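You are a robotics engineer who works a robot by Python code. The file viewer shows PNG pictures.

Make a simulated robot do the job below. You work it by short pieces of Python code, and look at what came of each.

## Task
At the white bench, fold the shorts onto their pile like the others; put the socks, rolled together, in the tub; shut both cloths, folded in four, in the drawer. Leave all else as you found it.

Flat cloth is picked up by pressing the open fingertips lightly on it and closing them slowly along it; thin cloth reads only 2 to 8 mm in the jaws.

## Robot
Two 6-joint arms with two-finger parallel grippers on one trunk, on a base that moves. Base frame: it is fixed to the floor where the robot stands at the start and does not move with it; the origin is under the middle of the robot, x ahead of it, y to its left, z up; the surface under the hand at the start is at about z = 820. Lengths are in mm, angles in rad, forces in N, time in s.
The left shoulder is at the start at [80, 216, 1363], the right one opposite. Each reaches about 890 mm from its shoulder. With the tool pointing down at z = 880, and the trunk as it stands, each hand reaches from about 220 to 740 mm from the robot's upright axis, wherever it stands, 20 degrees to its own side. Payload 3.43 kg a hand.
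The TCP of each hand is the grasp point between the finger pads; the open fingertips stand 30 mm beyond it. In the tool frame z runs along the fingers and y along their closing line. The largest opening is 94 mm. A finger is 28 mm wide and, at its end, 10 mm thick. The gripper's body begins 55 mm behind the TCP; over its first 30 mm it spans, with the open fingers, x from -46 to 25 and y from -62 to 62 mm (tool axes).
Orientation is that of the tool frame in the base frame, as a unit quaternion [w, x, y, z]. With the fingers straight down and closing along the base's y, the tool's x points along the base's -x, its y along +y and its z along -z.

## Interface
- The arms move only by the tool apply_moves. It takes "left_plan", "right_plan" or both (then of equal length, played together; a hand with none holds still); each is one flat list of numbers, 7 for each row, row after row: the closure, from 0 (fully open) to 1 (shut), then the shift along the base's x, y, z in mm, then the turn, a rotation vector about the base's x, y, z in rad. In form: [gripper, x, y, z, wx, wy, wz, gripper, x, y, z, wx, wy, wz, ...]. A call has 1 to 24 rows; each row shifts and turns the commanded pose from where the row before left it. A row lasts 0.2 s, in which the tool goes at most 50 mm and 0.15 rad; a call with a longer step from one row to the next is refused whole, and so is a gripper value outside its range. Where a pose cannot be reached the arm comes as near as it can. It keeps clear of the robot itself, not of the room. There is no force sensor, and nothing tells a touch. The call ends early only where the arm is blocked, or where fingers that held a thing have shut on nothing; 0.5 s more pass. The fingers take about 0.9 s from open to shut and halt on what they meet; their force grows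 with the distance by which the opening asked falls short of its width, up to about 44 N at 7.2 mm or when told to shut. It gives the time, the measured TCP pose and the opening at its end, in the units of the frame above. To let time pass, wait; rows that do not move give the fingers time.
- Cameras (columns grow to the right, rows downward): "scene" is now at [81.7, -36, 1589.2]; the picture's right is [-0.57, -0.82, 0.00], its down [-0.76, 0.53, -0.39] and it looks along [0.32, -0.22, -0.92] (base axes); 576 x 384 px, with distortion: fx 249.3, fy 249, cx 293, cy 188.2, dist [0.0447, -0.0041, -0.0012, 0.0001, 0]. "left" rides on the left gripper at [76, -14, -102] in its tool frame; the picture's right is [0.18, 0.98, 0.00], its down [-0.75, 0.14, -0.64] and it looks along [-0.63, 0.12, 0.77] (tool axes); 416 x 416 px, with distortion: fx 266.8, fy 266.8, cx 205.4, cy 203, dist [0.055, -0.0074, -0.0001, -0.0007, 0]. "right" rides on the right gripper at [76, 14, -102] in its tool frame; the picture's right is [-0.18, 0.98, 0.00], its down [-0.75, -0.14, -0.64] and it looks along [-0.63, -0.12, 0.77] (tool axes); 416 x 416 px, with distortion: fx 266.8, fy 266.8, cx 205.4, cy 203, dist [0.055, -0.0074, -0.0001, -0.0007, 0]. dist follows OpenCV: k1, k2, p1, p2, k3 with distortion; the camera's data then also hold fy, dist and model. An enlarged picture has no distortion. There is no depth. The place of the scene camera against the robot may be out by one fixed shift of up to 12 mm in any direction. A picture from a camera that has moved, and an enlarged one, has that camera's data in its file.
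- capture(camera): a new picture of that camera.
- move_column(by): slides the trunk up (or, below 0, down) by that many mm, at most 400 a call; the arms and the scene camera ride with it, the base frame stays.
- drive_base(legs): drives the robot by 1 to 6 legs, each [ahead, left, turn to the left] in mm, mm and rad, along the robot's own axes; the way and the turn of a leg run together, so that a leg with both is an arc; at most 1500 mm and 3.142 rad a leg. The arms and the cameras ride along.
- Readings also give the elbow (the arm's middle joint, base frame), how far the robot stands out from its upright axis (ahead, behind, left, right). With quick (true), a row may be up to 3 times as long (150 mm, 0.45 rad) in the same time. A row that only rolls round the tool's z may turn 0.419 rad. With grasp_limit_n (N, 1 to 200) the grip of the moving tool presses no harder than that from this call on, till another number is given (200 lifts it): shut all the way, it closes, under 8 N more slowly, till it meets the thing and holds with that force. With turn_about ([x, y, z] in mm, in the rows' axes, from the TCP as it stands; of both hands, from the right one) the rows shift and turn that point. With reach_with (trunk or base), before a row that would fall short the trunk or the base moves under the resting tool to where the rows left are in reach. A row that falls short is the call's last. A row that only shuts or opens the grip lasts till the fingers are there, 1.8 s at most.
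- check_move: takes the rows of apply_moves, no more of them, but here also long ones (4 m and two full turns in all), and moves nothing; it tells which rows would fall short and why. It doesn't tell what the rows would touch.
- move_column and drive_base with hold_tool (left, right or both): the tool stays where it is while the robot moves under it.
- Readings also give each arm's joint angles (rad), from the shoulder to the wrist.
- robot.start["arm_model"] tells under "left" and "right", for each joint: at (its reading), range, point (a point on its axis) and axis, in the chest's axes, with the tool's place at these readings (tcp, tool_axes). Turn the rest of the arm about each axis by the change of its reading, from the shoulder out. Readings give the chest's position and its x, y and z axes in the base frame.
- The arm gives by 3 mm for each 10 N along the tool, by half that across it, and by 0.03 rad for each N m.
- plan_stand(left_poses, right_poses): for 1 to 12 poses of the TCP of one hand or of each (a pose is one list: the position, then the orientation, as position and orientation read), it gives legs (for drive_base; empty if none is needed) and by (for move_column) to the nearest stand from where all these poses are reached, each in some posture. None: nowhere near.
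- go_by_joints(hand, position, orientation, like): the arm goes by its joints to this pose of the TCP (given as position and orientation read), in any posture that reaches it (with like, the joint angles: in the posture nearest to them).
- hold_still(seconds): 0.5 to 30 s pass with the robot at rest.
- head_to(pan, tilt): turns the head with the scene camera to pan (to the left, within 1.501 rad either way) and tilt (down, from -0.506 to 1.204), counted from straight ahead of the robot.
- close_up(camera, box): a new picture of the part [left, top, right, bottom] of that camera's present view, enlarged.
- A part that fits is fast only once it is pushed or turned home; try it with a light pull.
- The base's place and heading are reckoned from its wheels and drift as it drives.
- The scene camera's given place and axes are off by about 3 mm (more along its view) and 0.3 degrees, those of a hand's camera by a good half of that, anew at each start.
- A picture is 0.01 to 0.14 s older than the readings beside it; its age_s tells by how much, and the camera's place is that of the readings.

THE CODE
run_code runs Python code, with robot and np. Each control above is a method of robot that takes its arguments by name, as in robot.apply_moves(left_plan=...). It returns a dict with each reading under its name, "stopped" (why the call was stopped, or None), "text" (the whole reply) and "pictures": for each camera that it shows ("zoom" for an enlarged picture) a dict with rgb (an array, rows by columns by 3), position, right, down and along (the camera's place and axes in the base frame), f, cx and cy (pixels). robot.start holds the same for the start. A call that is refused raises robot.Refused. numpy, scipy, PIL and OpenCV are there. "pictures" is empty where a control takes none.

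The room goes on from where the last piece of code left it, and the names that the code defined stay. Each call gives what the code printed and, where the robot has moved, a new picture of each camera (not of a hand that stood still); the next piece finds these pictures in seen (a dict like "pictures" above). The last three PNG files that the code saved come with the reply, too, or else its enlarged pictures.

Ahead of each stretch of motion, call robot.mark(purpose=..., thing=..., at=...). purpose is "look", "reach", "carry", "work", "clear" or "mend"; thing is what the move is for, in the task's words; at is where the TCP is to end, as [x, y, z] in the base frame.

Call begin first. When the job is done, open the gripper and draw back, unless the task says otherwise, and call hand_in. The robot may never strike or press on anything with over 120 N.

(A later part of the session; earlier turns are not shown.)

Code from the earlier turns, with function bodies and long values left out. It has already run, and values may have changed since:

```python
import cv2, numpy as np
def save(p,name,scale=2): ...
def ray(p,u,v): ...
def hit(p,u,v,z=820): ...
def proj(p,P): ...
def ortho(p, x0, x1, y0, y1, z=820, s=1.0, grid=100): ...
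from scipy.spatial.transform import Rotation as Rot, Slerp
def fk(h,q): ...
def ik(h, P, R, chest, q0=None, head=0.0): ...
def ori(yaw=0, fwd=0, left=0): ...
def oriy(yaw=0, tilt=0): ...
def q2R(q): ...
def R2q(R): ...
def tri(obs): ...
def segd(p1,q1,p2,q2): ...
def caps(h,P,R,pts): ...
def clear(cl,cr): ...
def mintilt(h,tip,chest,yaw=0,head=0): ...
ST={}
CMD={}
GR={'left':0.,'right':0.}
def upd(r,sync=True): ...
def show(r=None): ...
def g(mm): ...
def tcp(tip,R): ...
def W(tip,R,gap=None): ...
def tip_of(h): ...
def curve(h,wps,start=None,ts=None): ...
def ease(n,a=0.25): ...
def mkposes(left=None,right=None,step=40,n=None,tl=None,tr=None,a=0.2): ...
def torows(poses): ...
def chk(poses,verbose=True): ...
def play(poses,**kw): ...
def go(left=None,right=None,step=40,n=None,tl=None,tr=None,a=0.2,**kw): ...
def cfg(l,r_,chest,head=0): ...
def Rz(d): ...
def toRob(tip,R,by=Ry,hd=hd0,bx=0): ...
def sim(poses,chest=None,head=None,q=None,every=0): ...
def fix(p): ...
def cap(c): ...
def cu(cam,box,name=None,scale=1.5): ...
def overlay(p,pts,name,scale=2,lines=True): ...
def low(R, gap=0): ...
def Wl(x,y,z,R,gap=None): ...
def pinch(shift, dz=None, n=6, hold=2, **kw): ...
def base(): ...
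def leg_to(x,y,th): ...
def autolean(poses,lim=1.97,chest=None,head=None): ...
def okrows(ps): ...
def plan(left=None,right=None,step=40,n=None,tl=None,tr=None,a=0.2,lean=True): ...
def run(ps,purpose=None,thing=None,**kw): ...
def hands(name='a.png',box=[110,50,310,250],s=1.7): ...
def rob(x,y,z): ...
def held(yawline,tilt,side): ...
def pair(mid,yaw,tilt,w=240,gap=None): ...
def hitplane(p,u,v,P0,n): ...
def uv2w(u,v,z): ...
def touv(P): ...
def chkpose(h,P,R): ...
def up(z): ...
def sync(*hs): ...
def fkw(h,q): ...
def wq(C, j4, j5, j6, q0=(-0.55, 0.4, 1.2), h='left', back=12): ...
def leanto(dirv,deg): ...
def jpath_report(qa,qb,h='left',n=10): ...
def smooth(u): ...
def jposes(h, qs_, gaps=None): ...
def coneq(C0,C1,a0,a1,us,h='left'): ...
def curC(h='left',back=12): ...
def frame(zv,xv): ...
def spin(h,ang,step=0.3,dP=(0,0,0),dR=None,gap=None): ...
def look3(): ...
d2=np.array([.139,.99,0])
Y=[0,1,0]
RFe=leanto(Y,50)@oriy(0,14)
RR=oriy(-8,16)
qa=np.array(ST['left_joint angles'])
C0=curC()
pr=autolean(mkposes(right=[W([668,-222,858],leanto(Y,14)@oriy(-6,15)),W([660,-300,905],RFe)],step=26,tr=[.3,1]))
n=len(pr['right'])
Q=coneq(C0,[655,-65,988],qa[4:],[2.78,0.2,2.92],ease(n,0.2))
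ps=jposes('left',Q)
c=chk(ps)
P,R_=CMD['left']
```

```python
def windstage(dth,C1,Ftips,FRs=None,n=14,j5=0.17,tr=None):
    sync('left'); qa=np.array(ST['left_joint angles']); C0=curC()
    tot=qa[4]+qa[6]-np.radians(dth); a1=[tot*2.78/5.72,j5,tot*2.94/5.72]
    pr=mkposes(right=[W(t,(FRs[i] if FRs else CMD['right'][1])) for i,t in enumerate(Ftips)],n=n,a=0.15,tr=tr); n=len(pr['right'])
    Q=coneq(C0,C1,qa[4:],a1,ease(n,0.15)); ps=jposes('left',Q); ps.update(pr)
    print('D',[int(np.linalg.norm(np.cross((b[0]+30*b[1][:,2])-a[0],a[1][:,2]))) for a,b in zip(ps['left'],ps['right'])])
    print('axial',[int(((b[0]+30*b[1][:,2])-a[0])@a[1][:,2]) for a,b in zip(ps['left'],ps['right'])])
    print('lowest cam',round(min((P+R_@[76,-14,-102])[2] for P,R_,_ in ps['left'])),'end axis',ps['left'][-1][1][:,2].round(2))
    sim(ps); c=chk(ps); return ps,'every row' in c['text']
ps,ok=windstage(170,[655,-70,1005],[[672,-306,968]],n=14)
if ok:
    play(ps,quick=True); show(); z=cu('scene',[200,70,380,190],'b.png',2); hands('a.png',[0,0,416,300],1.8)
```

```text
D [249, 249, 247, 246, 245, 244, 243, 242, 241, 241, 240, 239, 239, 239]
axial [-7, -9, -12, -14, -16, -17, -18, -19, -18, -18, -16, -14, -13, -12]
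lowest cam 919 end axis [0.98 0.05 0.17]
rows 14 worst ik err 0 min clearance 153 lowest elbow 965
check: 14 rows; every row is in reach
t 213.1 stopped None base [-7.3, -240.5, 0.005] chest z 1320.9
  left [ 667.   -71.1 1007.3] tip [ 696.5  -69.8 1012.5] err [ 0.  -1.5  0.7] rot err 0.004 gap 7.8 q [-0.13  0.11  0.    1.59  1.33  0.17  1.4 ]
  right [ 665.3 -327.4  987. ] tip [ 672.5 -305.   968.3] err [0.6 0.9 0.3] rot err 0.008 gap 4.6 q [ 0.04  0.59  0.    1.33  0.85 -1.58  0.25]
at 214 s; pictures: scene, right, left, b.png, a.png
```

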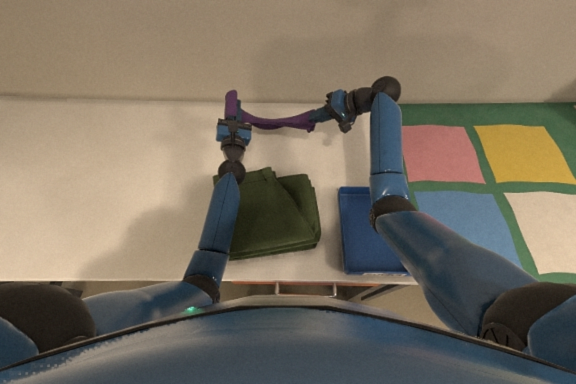

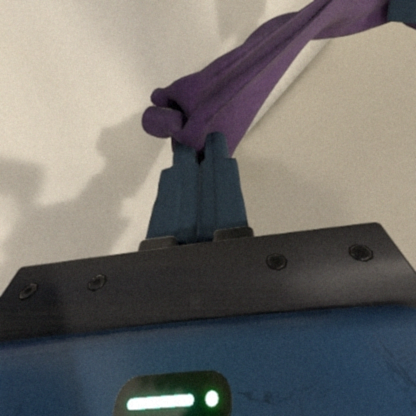

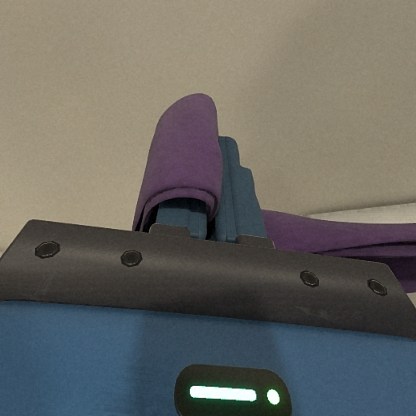

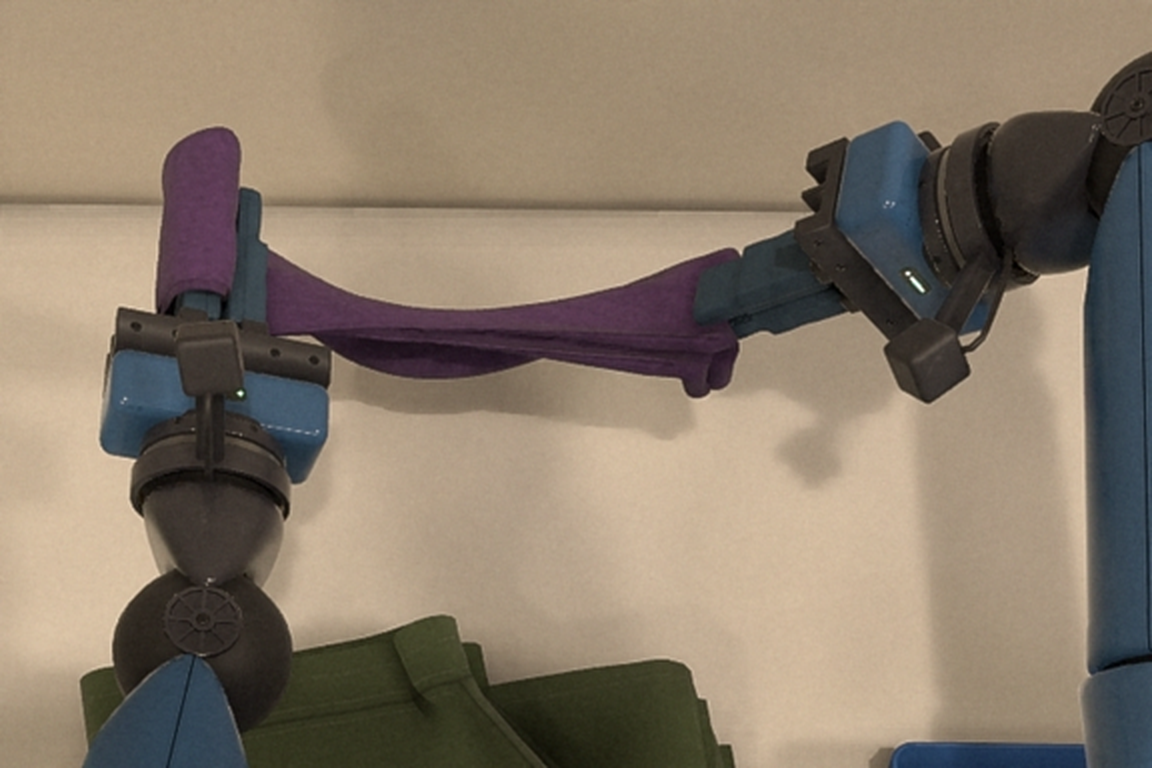

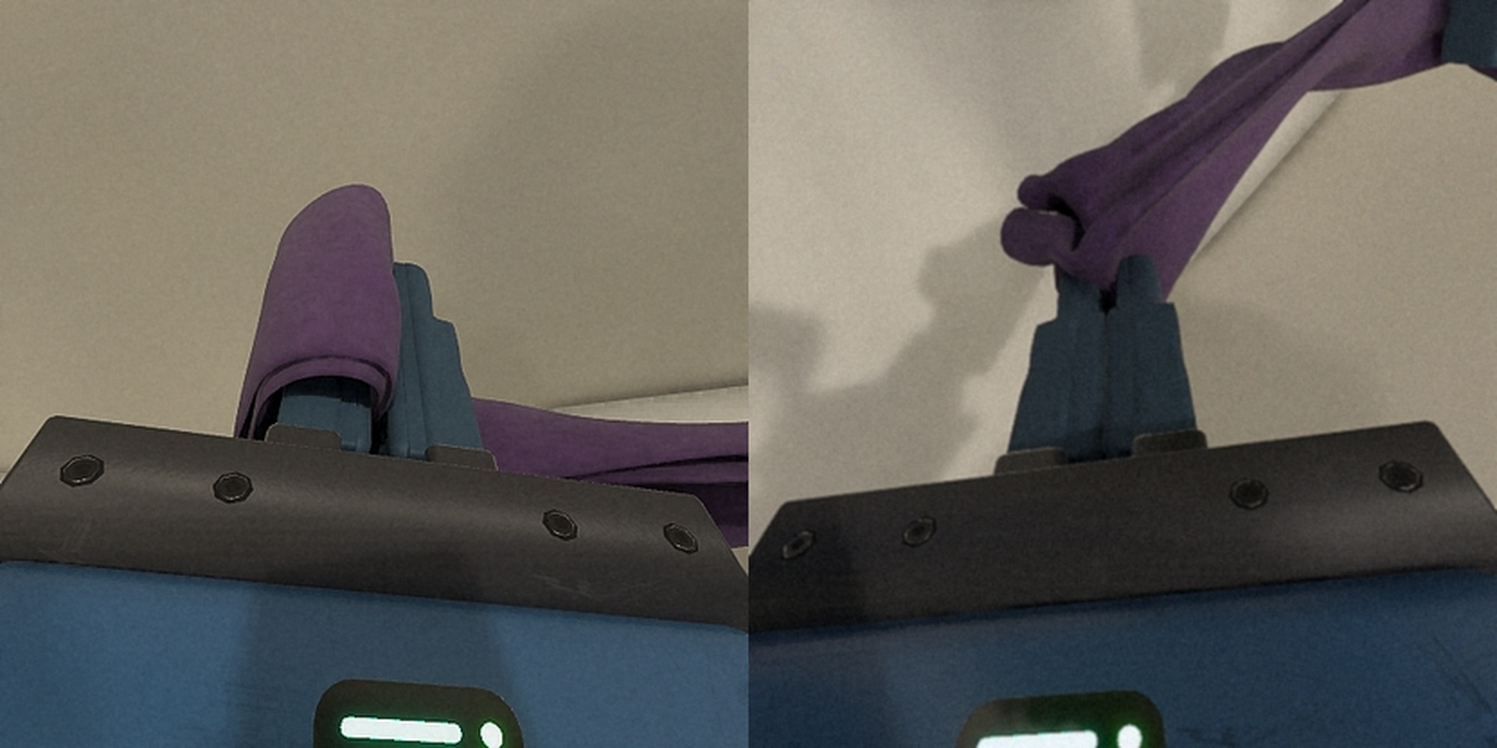

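```python
ps,ok=windstage(165,[655,-75,1005],[[668,-246,970]],n=14)
if ok:
    play(ps,quick=True); show(); z=cu('scene',[205,70,355,170],'b.png',2); hands('a.png',[0,0,416,300],1.8)
```

```text
D [236, 232, 227, 222, 216, 211, 206, 200, 195, 189, 184, 178, 174, 173]
axial [-12, -11, -11, -10, -8, -7, -5, -3, -2, 0, 1, 3, 4, 4]
lowest cam 908 end axis [ 0.96 -0.08  0.25]
rows 14 worst ik err 0 min clearance 101 lowest elbow 965
check: 14 rows; every row is in reach
t 219.4 stopped None base [-7.3, -240.5, 0.005] chest z 1320.9
  left [ 667.2  -76.4 1008.6] tip [ 696.1  -78.8 1016.4] err [ 0.3  0.2 -0.1] rot err 0.006 gap 7.6 q [-0.08  0.12  0.    1.54 -0.06  0.18 -0.09]
  right [ 662.  -267.   989.2] tip [ 669.2 -244.6  970.6] err [1.3 1.3 0.5] rot err 0.008 gap 4.6 q [-0.07  0.58  0.    1.35  0.81 -1.51  0.33]
at 220 s; pictures: scene, right, left, b.png, a.png
```

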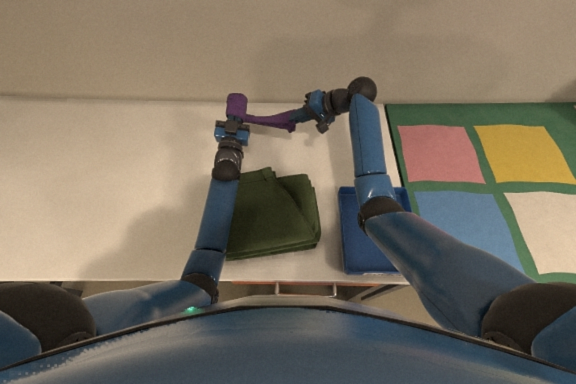

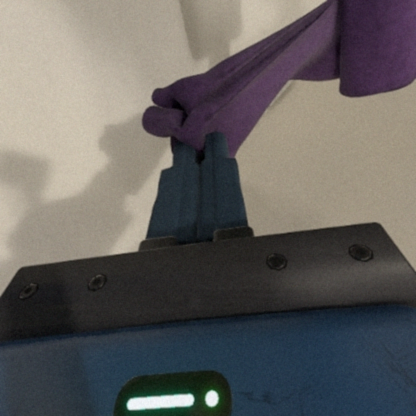

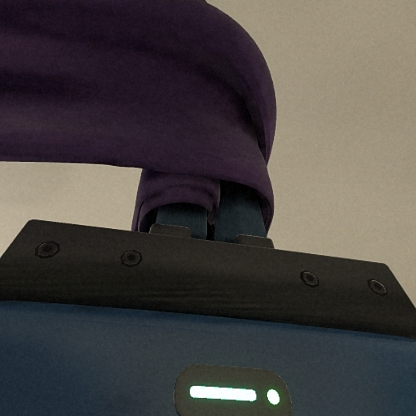

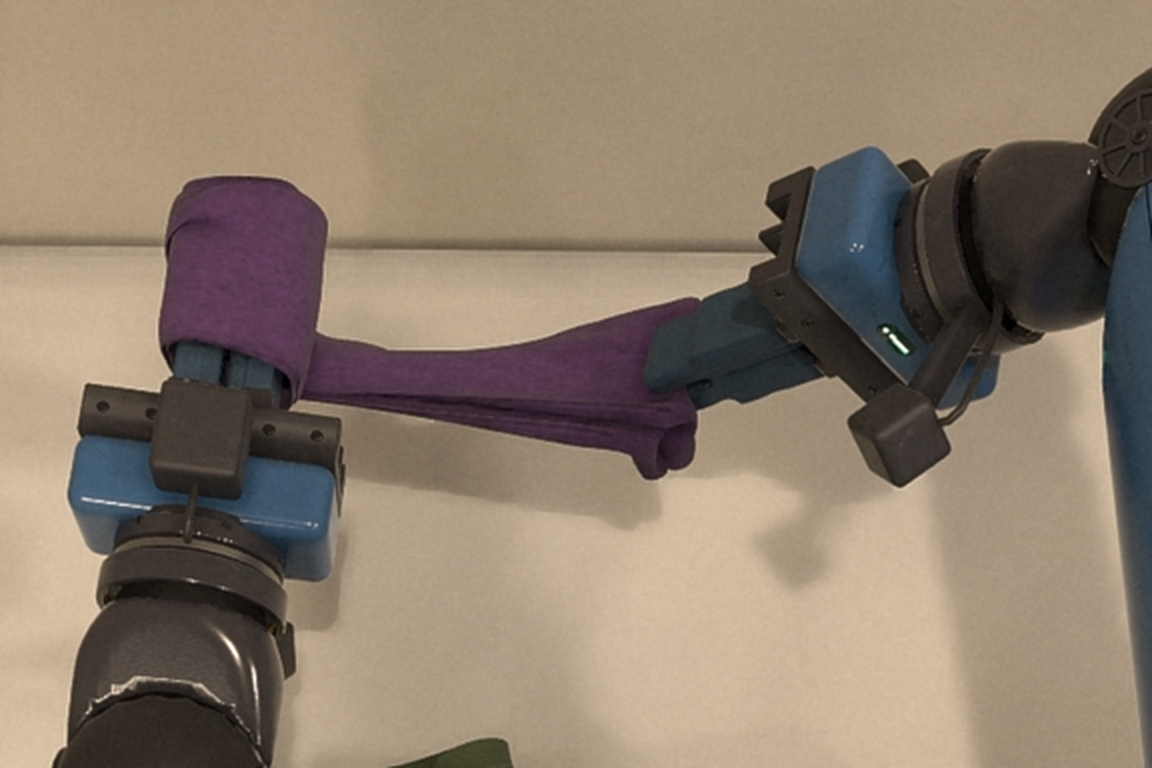

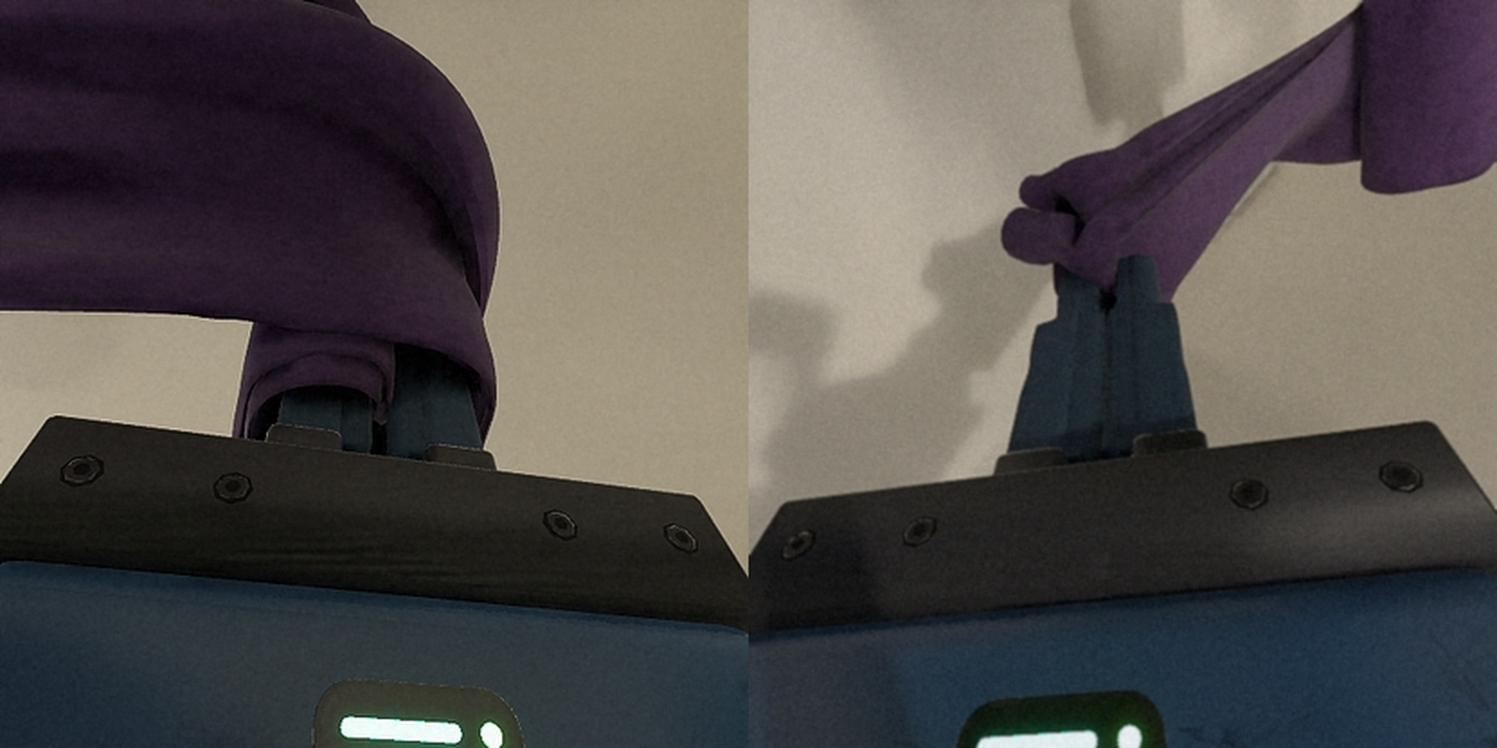

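```python
def orbit(dth,C1,al0,al1,l0,l1,R1,n,rho=29,ax0=4,ax1=4,j5=0.17):
    sync('left'); qa=np.array(ST['left_joint angles']); C0=curC()
    tot=qa[4]+qa[6]-np.radians(dth); a1=[tot*2.78/5.72,j5,tot*2.94/5.72]
    us=ease(n,0.15); Q=coneq(C0,C1,qa[4:],a1,us); ps=jposes('left',Q)
    sl=Slerp([0,1],Rot.from_matrix(np.array([CMD['right'][1],R1]))); out=[]
    def fp(P,R_,u):
        ax=R_[:,2]; rt=np.cross(ax,[0,0,1.]); rt/=np.linalg.norm(rt); upv=np.cross(rt,ax)
        al=np.radians(al0+(al1-al0)*u); l=l0+(l1-l0)*u
        return P+ax*(ax0+(ax1-ax0)*u)+rho*(np.sin(al)*rt-np.cos(al)*upv)+l*(np.cos(al)*rt+np.sin(al)*upv)
    off=tip_of('right')-fp(*CMD['left'],0); print('start offset',off.round())
    for u,(P,R_,_) in zip(us,ps['left']):
        Rr=sl(u).as_matrix(); out.append((tcp(fp(P,R_,u)+off*(1-u),Rr),Rr,GR['right']))
    ps['right']=out; print('feeder end',(out[-1][0]+30*out[-1][1][:,2]).round(),'axis',ps['left'][-1][1][:,2].round(2),'lowest cam',round(min((P+R_@[76,-14,-102])[2] for P,R_,_ in ps['left'])))
    sim(ps); c=chk(ps); return ps,'every row' in c['text']
ps,ok=orbit(90,[640,-225,965],-4,70,170,88,leanto([0.25,1,0],32)@oriy(-18,22),16)
print(okrows(ps))
```

```text
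start offset [ 0. -1. -0.]
feeder end [ 623. -280. 1039.] axis [ 0.91 -0.4   0.14] lowest cam 904
rows 16 worst ik err 0 min clearance 40 lowest elbow 966
check: 16 rows; every row is in reach
True
at 220 s; pictures: scene
```

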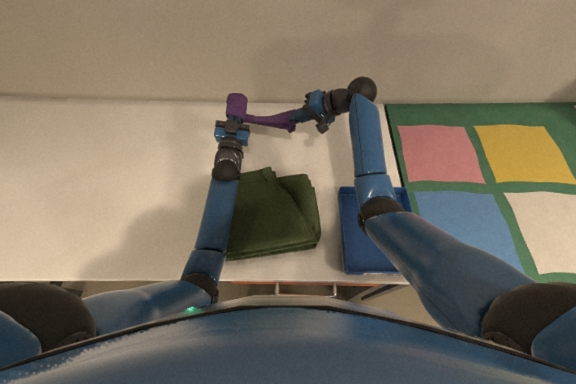

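```python
play(ps); show(); z=cu('scene',[240,60,380,170],'b.png',2); hands('a.png',[0,0,416,300],1.8)
```

```text
t 223.7 stopped None base [-7.3, -240.5, 0.005] chest z 1320.9
  left [ 650.5 -229.4  968. ] tip [ 677.8 -241.2  972.1] err [-0.7  0.5  1.5] rot err 0.009 gap 7.6 q [-0.3   0.15  0.    1.44 -0.8   0.16 -0.92]
  right [ 609.8 -291.2 1062. ] tip [ 624.2 -280.2 1038.1] err [ 1.4 -0.3 -1.1] rot err 0.004 gap 4.6 q [-0.21  0.49  0.    1.89  0.26 -1.78  0.78]
at 224 s; pictures: scene, right, left, b.png, a.png
```

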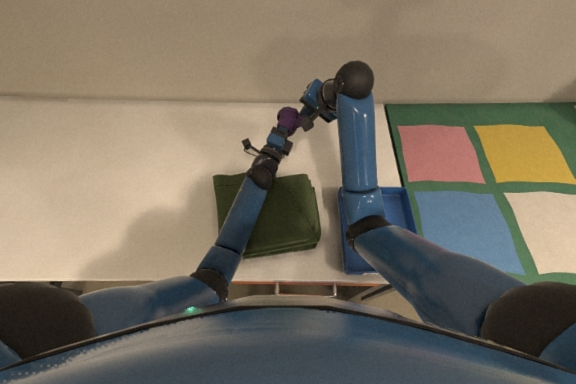

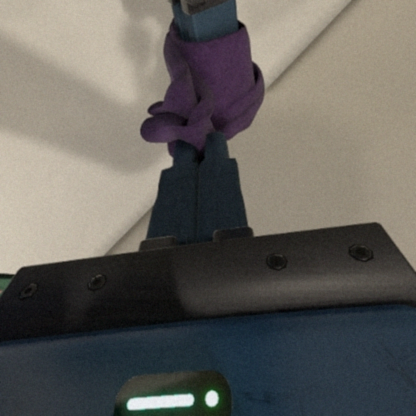

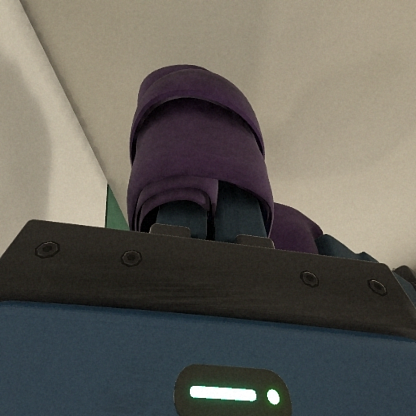

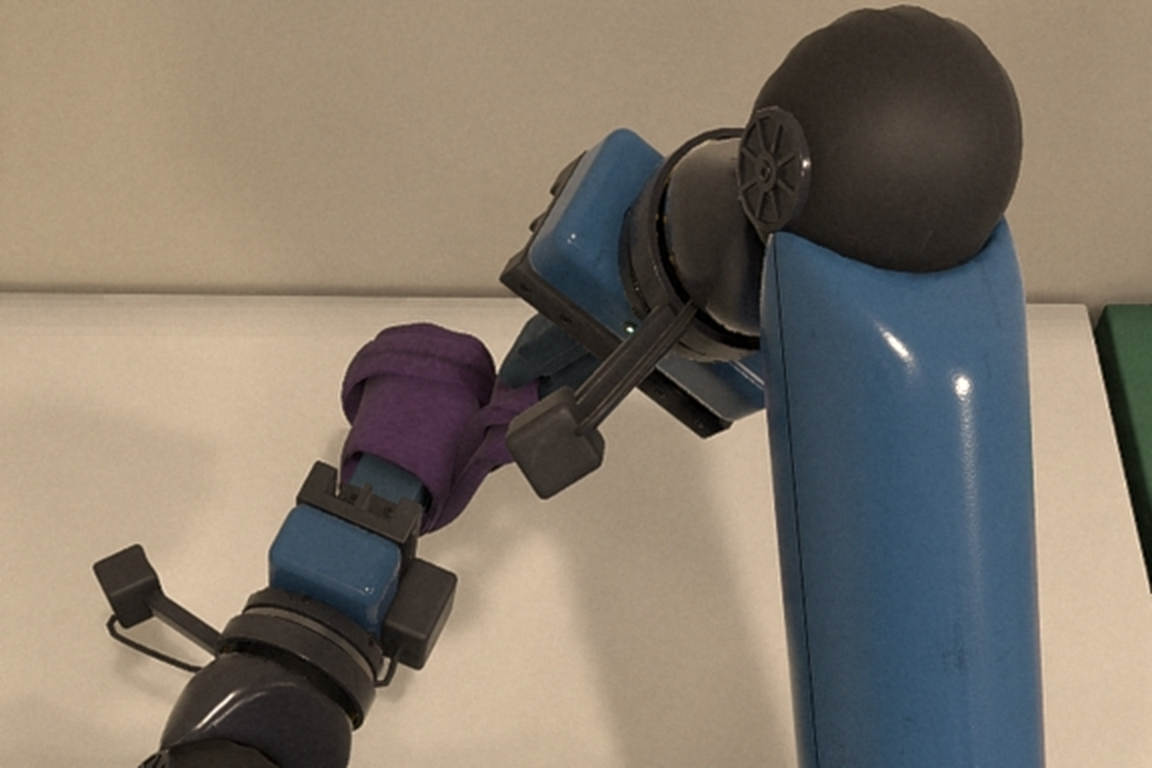

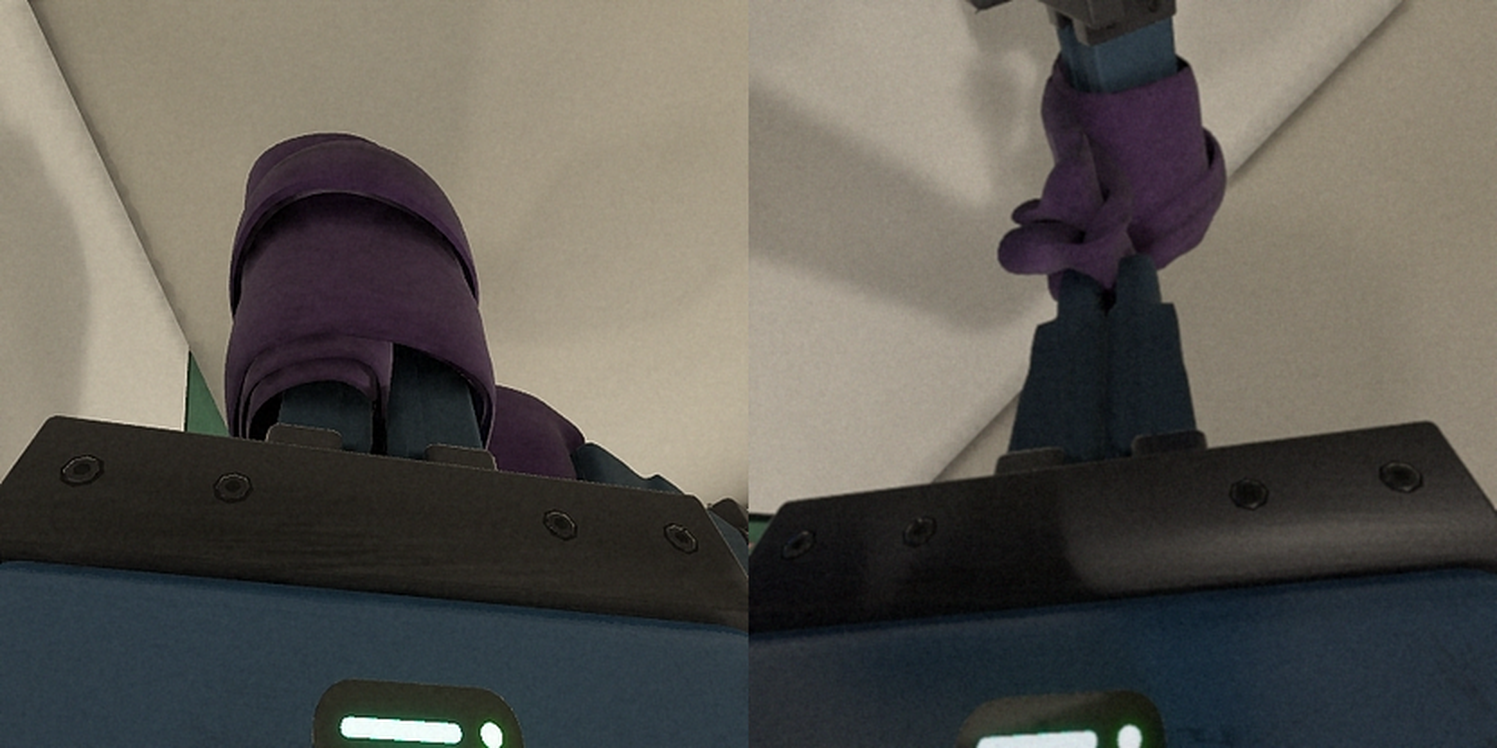

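```python
ps,ok=orbit(0,[640,-232,940],70,172,88,36,leanto([0.4,0.9,0],6)@oriy(-22,20),9,rho=30)
print(okrows(ps))
if ok and okrows(ps):
    play(ps); show(); z=cu('scene',[240,70,360,170],'b.png',2); hands('a.png',[0,0,416,300],1.8)
```

```text
start offset [ 1.  1. -1.]
feeder end [ 665. -208.  976.] axis [ 0.91 -0.41  0.08] lowest cam 930
rows 9 worst ik err 0 min clearance 16 lowest elbow 969
check: 9 rows; every row is in reach
True
t 229.0 stopped None base [-7.3, -240.5, 0.005] chest z 1320.9
  left [ 652.7 -231.5  936.9] tip [ 680.  -243.7  939.4] err [ 1.6  4.9 -4.1] rot err 0.01 gap 7.3 q [-0.29  0.17  0.    1.36 -0.84  0.18 -0.87]
  right [ 654.9 -211.7 1007.3] tip [ 665.3 -213.3  979.2] err [ 0.6 -4.7  3.3] rot err 0.018 gap 5.2 q [-0.47  0.76  0.    1.3  -0.21 -1.76  0.81]
at 230 s; pictures: scene, right, left, b.png, a.png
```

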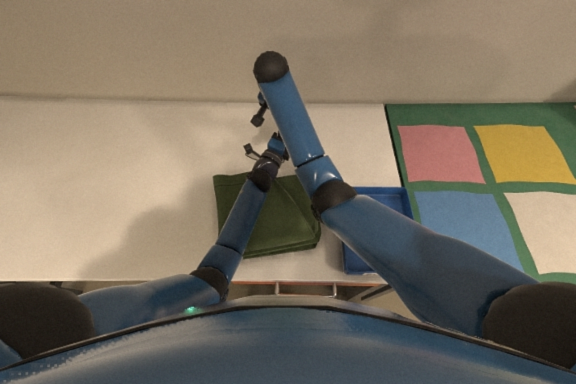

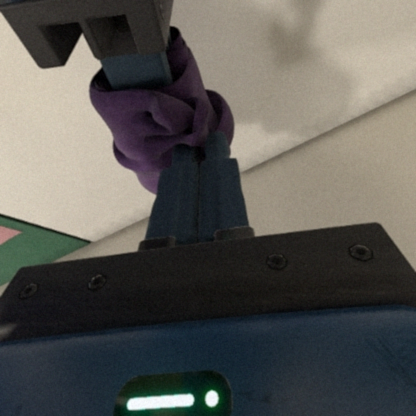

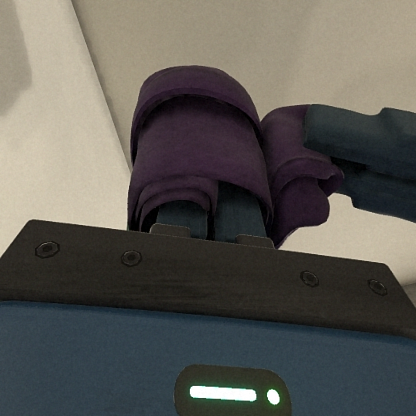

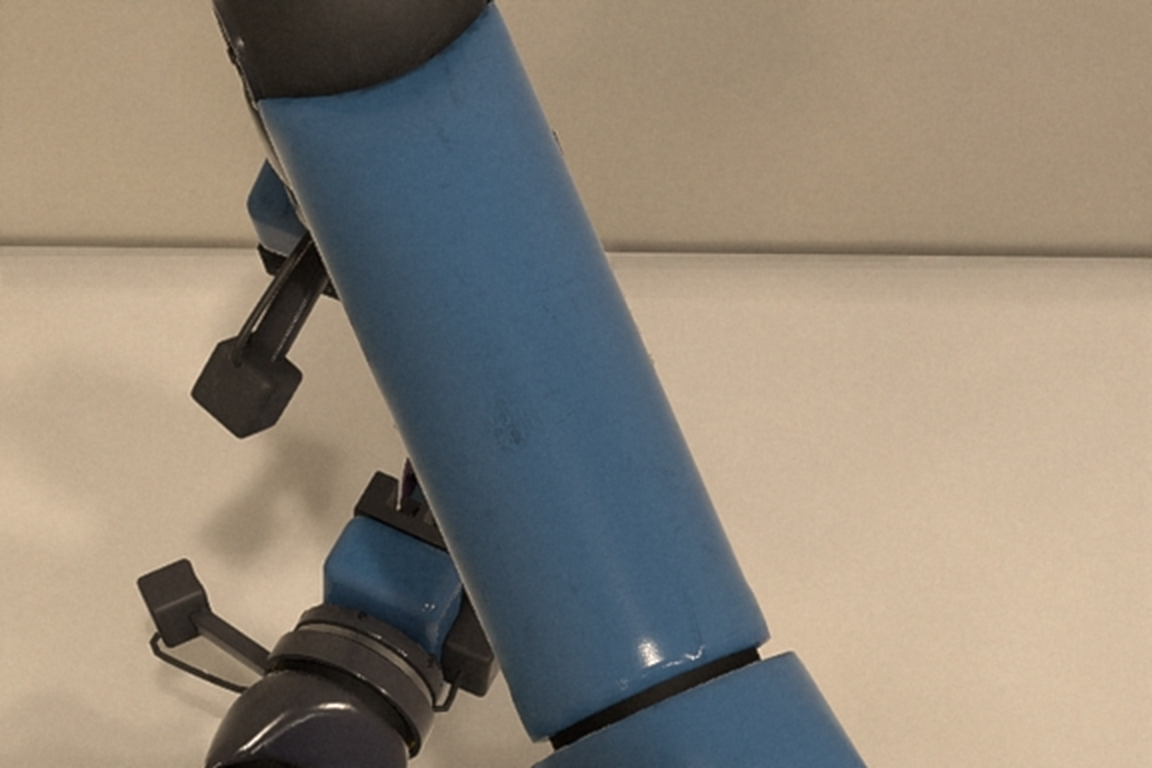

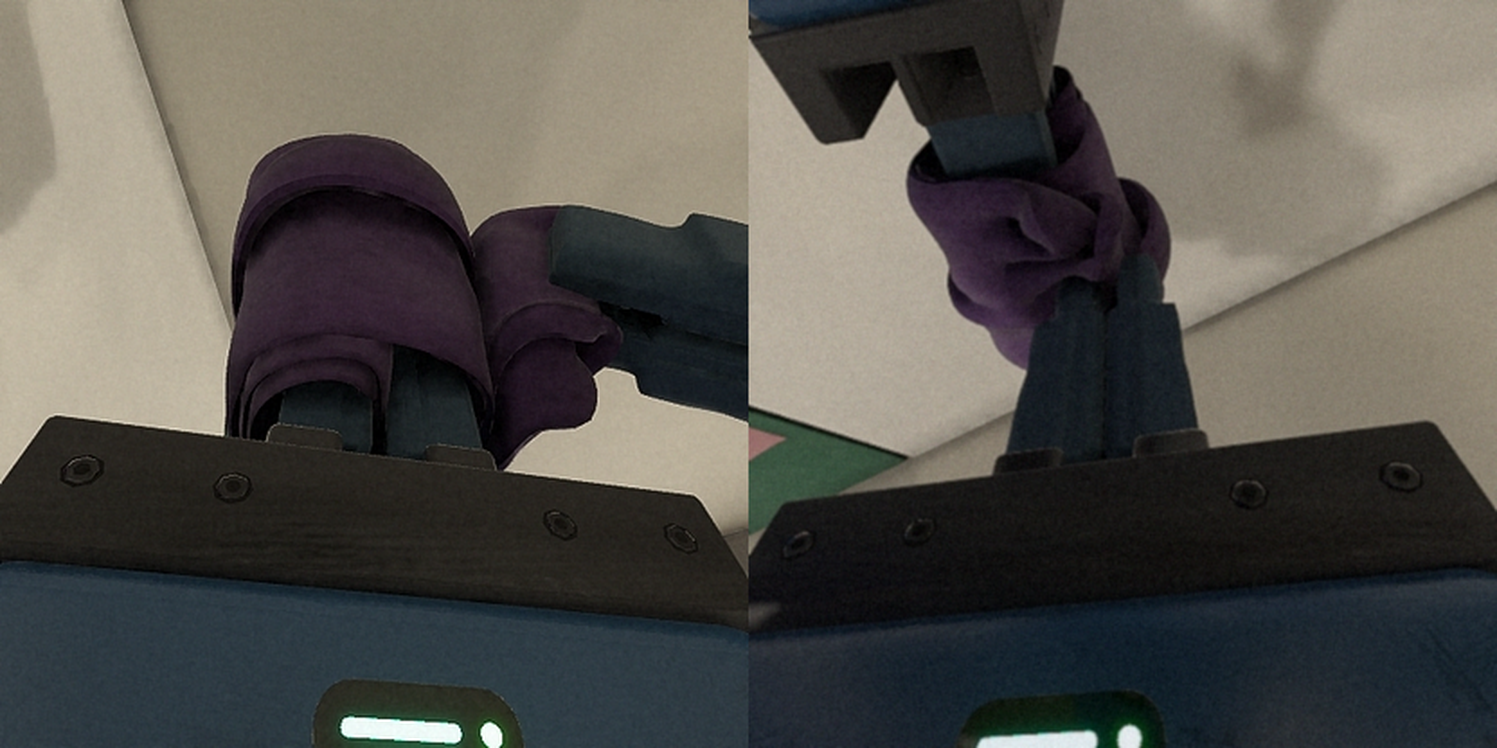

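```python
P,R_=CMD['left']; ax=R_[:,2]; rt=np.cross(ax,[0,0,1.]); rt/=np.linalg.norm(rt); lf=-rt
t0=tip_of('right'); Rr=CMD['right'][1]
ps=plan(right=[W(t0-4*lf+up(4),Rr,20),W(t0+16*lf+up(3),Rr,28),W(t0+38*lf-up(4),Rr,30),W(t0+36*lf+up(32),Rr,44),W(P+ax*12+up(75),oriy(-24,20),88)],n=16,tr=[.18,.36,.54,.72,1],a=0.1)
run(ps,"work","roll the socks together")
z=cu('scene',[240,70,360,170],'b.png',2); hands('a.png',[0,0,416,300],1.8)
```

```text
rows 16 worst ik err 0 min clearance 16 lowest elbow 970
check: 16 rows; every row is in reach
t 235.6 stopped None base [-7.3, -240.4, 0.005] chest z 1320.9
  left [ 651.3 -235.9  939.6] tip [ 678.5 -248.3  942.1] err [ 0.2  0.5 -1.4] rot err 0.002 gap 7.6 q [-0.3   0.17  0.    1.37 -0.84  0.18 -0.88]
  right [ 653.7 -237.6 1045.6] tip [ 663.1 -241.8 1017.4] err [ 1.1 -0.4  0.3] rot err 0.005 gap 88.2 q [-0.45  0.81  0.    1.33 -0.28 -1.9   0.76]
at 236 s; pictures: scene, right, left, b.png, a.png
```

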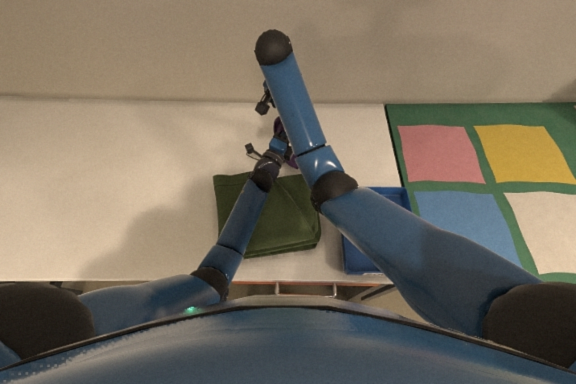

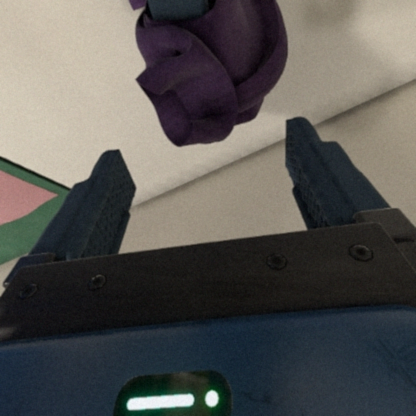

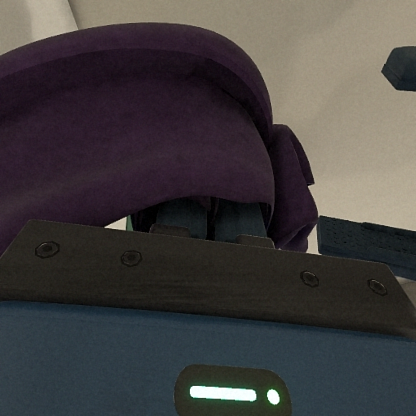

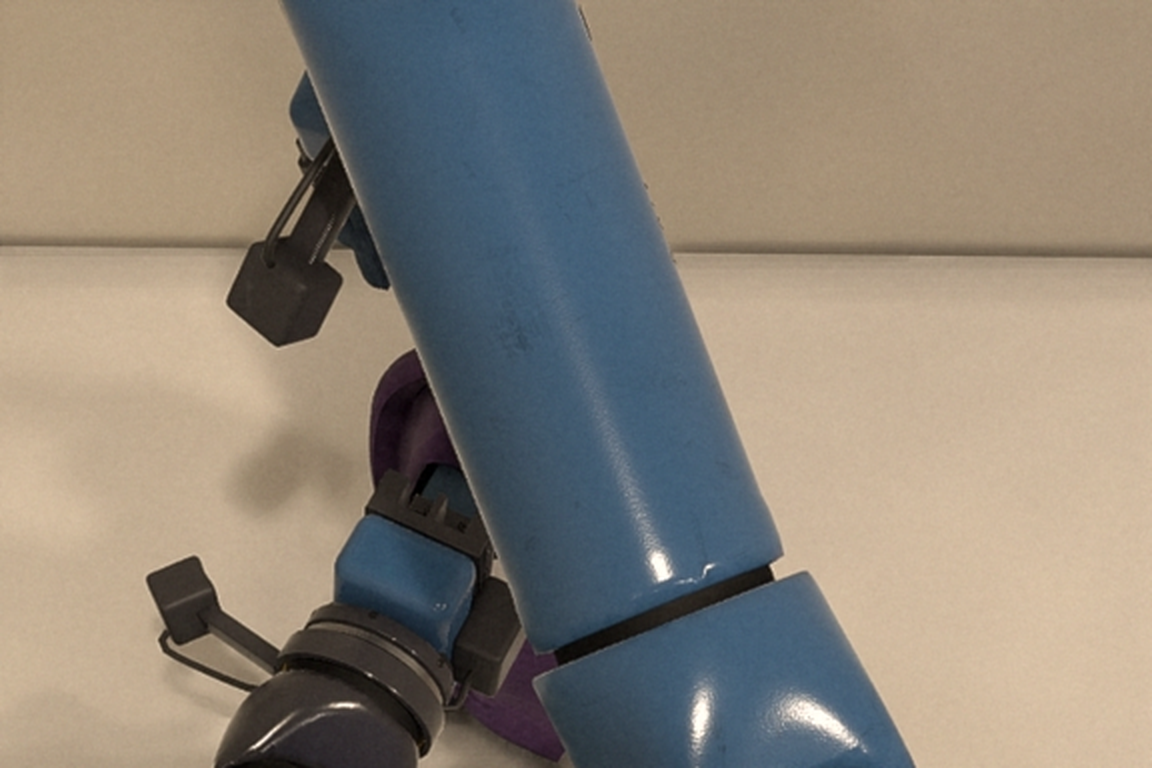

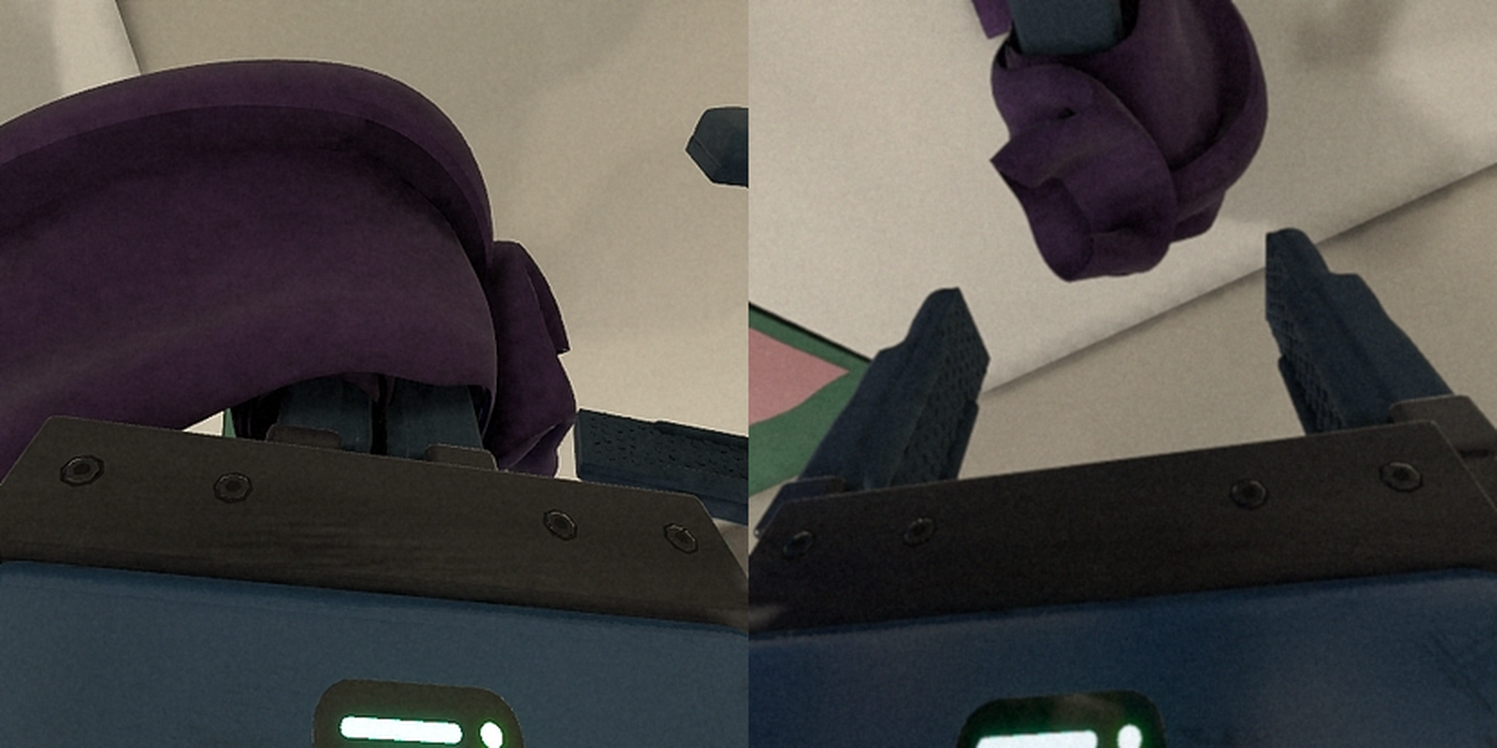

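```python
sync(); qa=np.array(ST['left_joint angles']); C0=curC()
n=14; Q=[]; q0=qa[[0,1,3]]; C1=np.array([640,-245,1012.])
for u in np.arange(1,n+1)/n:
    j4=qa[4]+(-2.78-qa[4])*smooth(u/0.7); j6=qa[6]-(j4-qa[4]); j5=qa[5]+(0.68-qa[5])*smooth((u-0.45)/0.55)
    q=wq(C0+(C1-C0)*smooth((u-0.15)/0.85),j4,j5,j6,q0=q0); q0=q[[0,1,3]]; Q.append(q)
ps=jposes('left',Q)
pr=autolean(mkposes(right=[W([640,-340,1040],leanto([0.4,0.9,0],18)@oriy(-24,20),88),W([590,-420,1040],leanto([0.5,0.85,0],42)@oriy(-24,10),88)],n=n,tr=[.5,1],a=0.1)); print(len(pr['right'])); ps.update(pr)
print(ps['left'][-1][1].round(2),Q[-1].round(2),okrows(ps))
sim(ps); c=chk(ps)
if 'every row' in c['text'] and okrows(ps):
    robot.mark(purpose="mend",thing="the outer sock's leg that sprang back",at=[650,-250,1008])
    play(ps); show(); z=cu('scene',[230,60,380,180],'b.png',2); hands('a.png',[0,0,416,300],1.8)
```

```text
14
[[ 0.53  0.14  0.84]
 [ 0.84 -0.27 -0.48]
 [ 0.16  0.95 -0.25]] [-0.29  0.22  0.    1.73 -2.78  0.68  1.06] True
rows 14 worst ik err 0 min clearance 47 lowest elbow 969
check: 14 rows; every row is in reach
t 238.8 stopped None base [-7.3, -240.5, 0.005] chest z 1320.9
  left [ 650.3 -250.1 1007.9] tip [ 675.4 -264.6 1000.2] err [ 0.1 -0.   0.2] rot err 0.006 gap 7.6 q [-0.29  0.22  0.    1.73 -2.77  0.68  1.06]
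  right [ 575.3 -435.  1061.7] tip [ 590.2 -420.2 1040.3] err [ 0.  -0.2  0.1] rot err 0.007 gap 88.2 q [ 0.19  0.38  0.    2.03  0.64 -1.84  0.66]
at 240 s; pictures: scene, right, left, b.png, a.png
```

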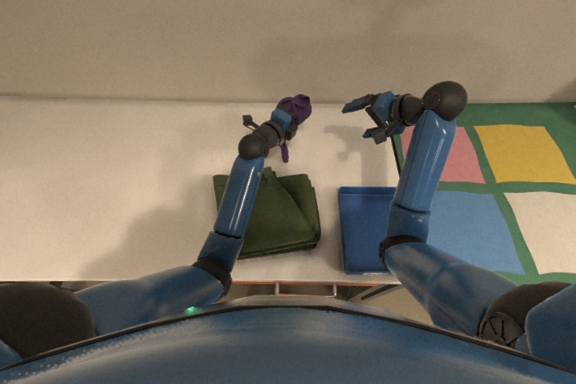

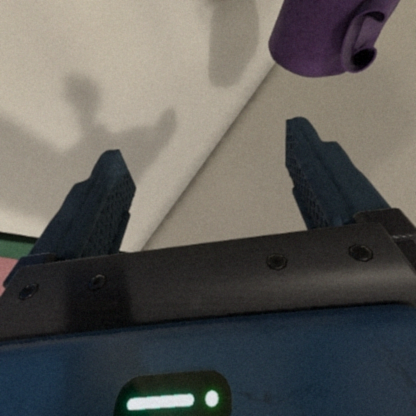

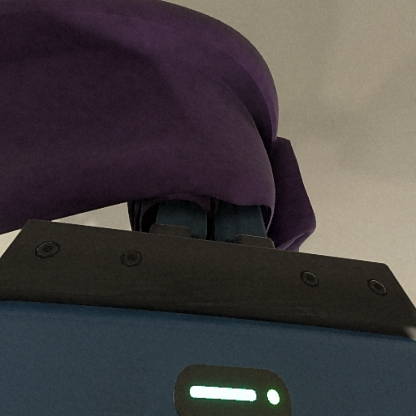

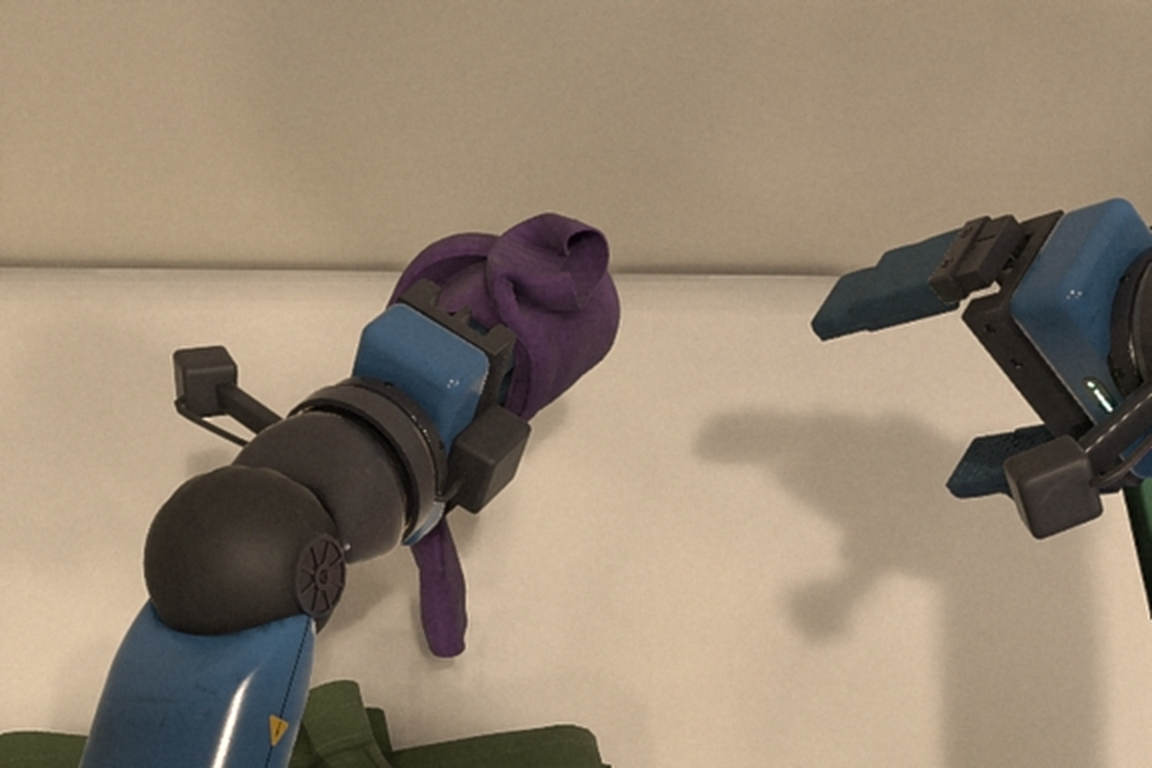

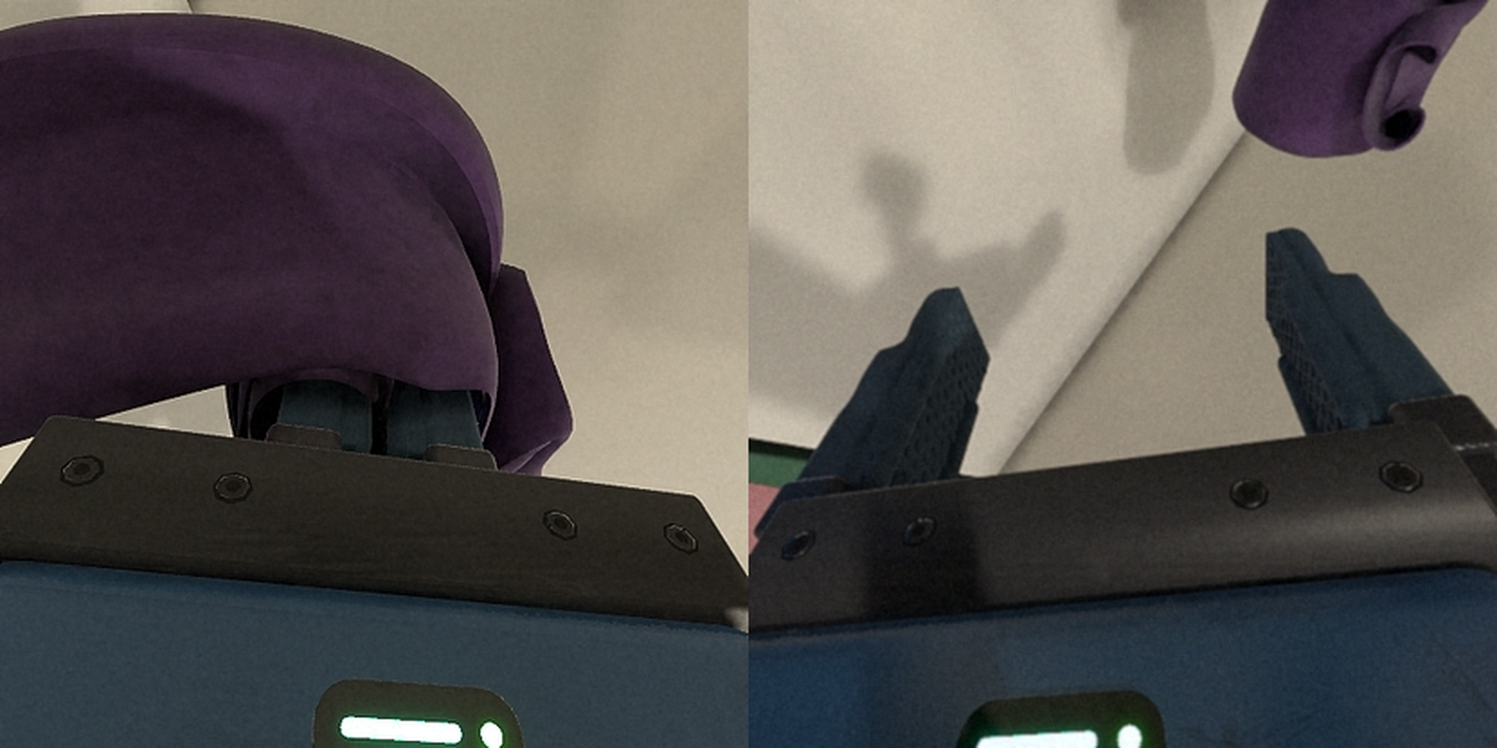

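```python
show()
look3()
```

```text
t 238.8 stopped None base [-7.3, -240.5, 0.005] chest z 1320.9
  left [ 650.3 -250.1 1007.9] tip [ 675.4 -264.6 1000.2] err [ 0.1 -0.   0.2] rot err 0.006 gap 7.6 q [-0.29  0.22  0.    1.73 -2.77  0.68  1.06]
  right [ 575.3 -435.  1061.7] tip [ 590.2 -420.2 1040.3] err [ 0.  -0.2  0.1] rot err 0.007 gap 88.2 q [ 0.19  0.38  0.    2.03  0.64 -1.84  0.66]
at 240 s; pictures: a.png, b.png
```

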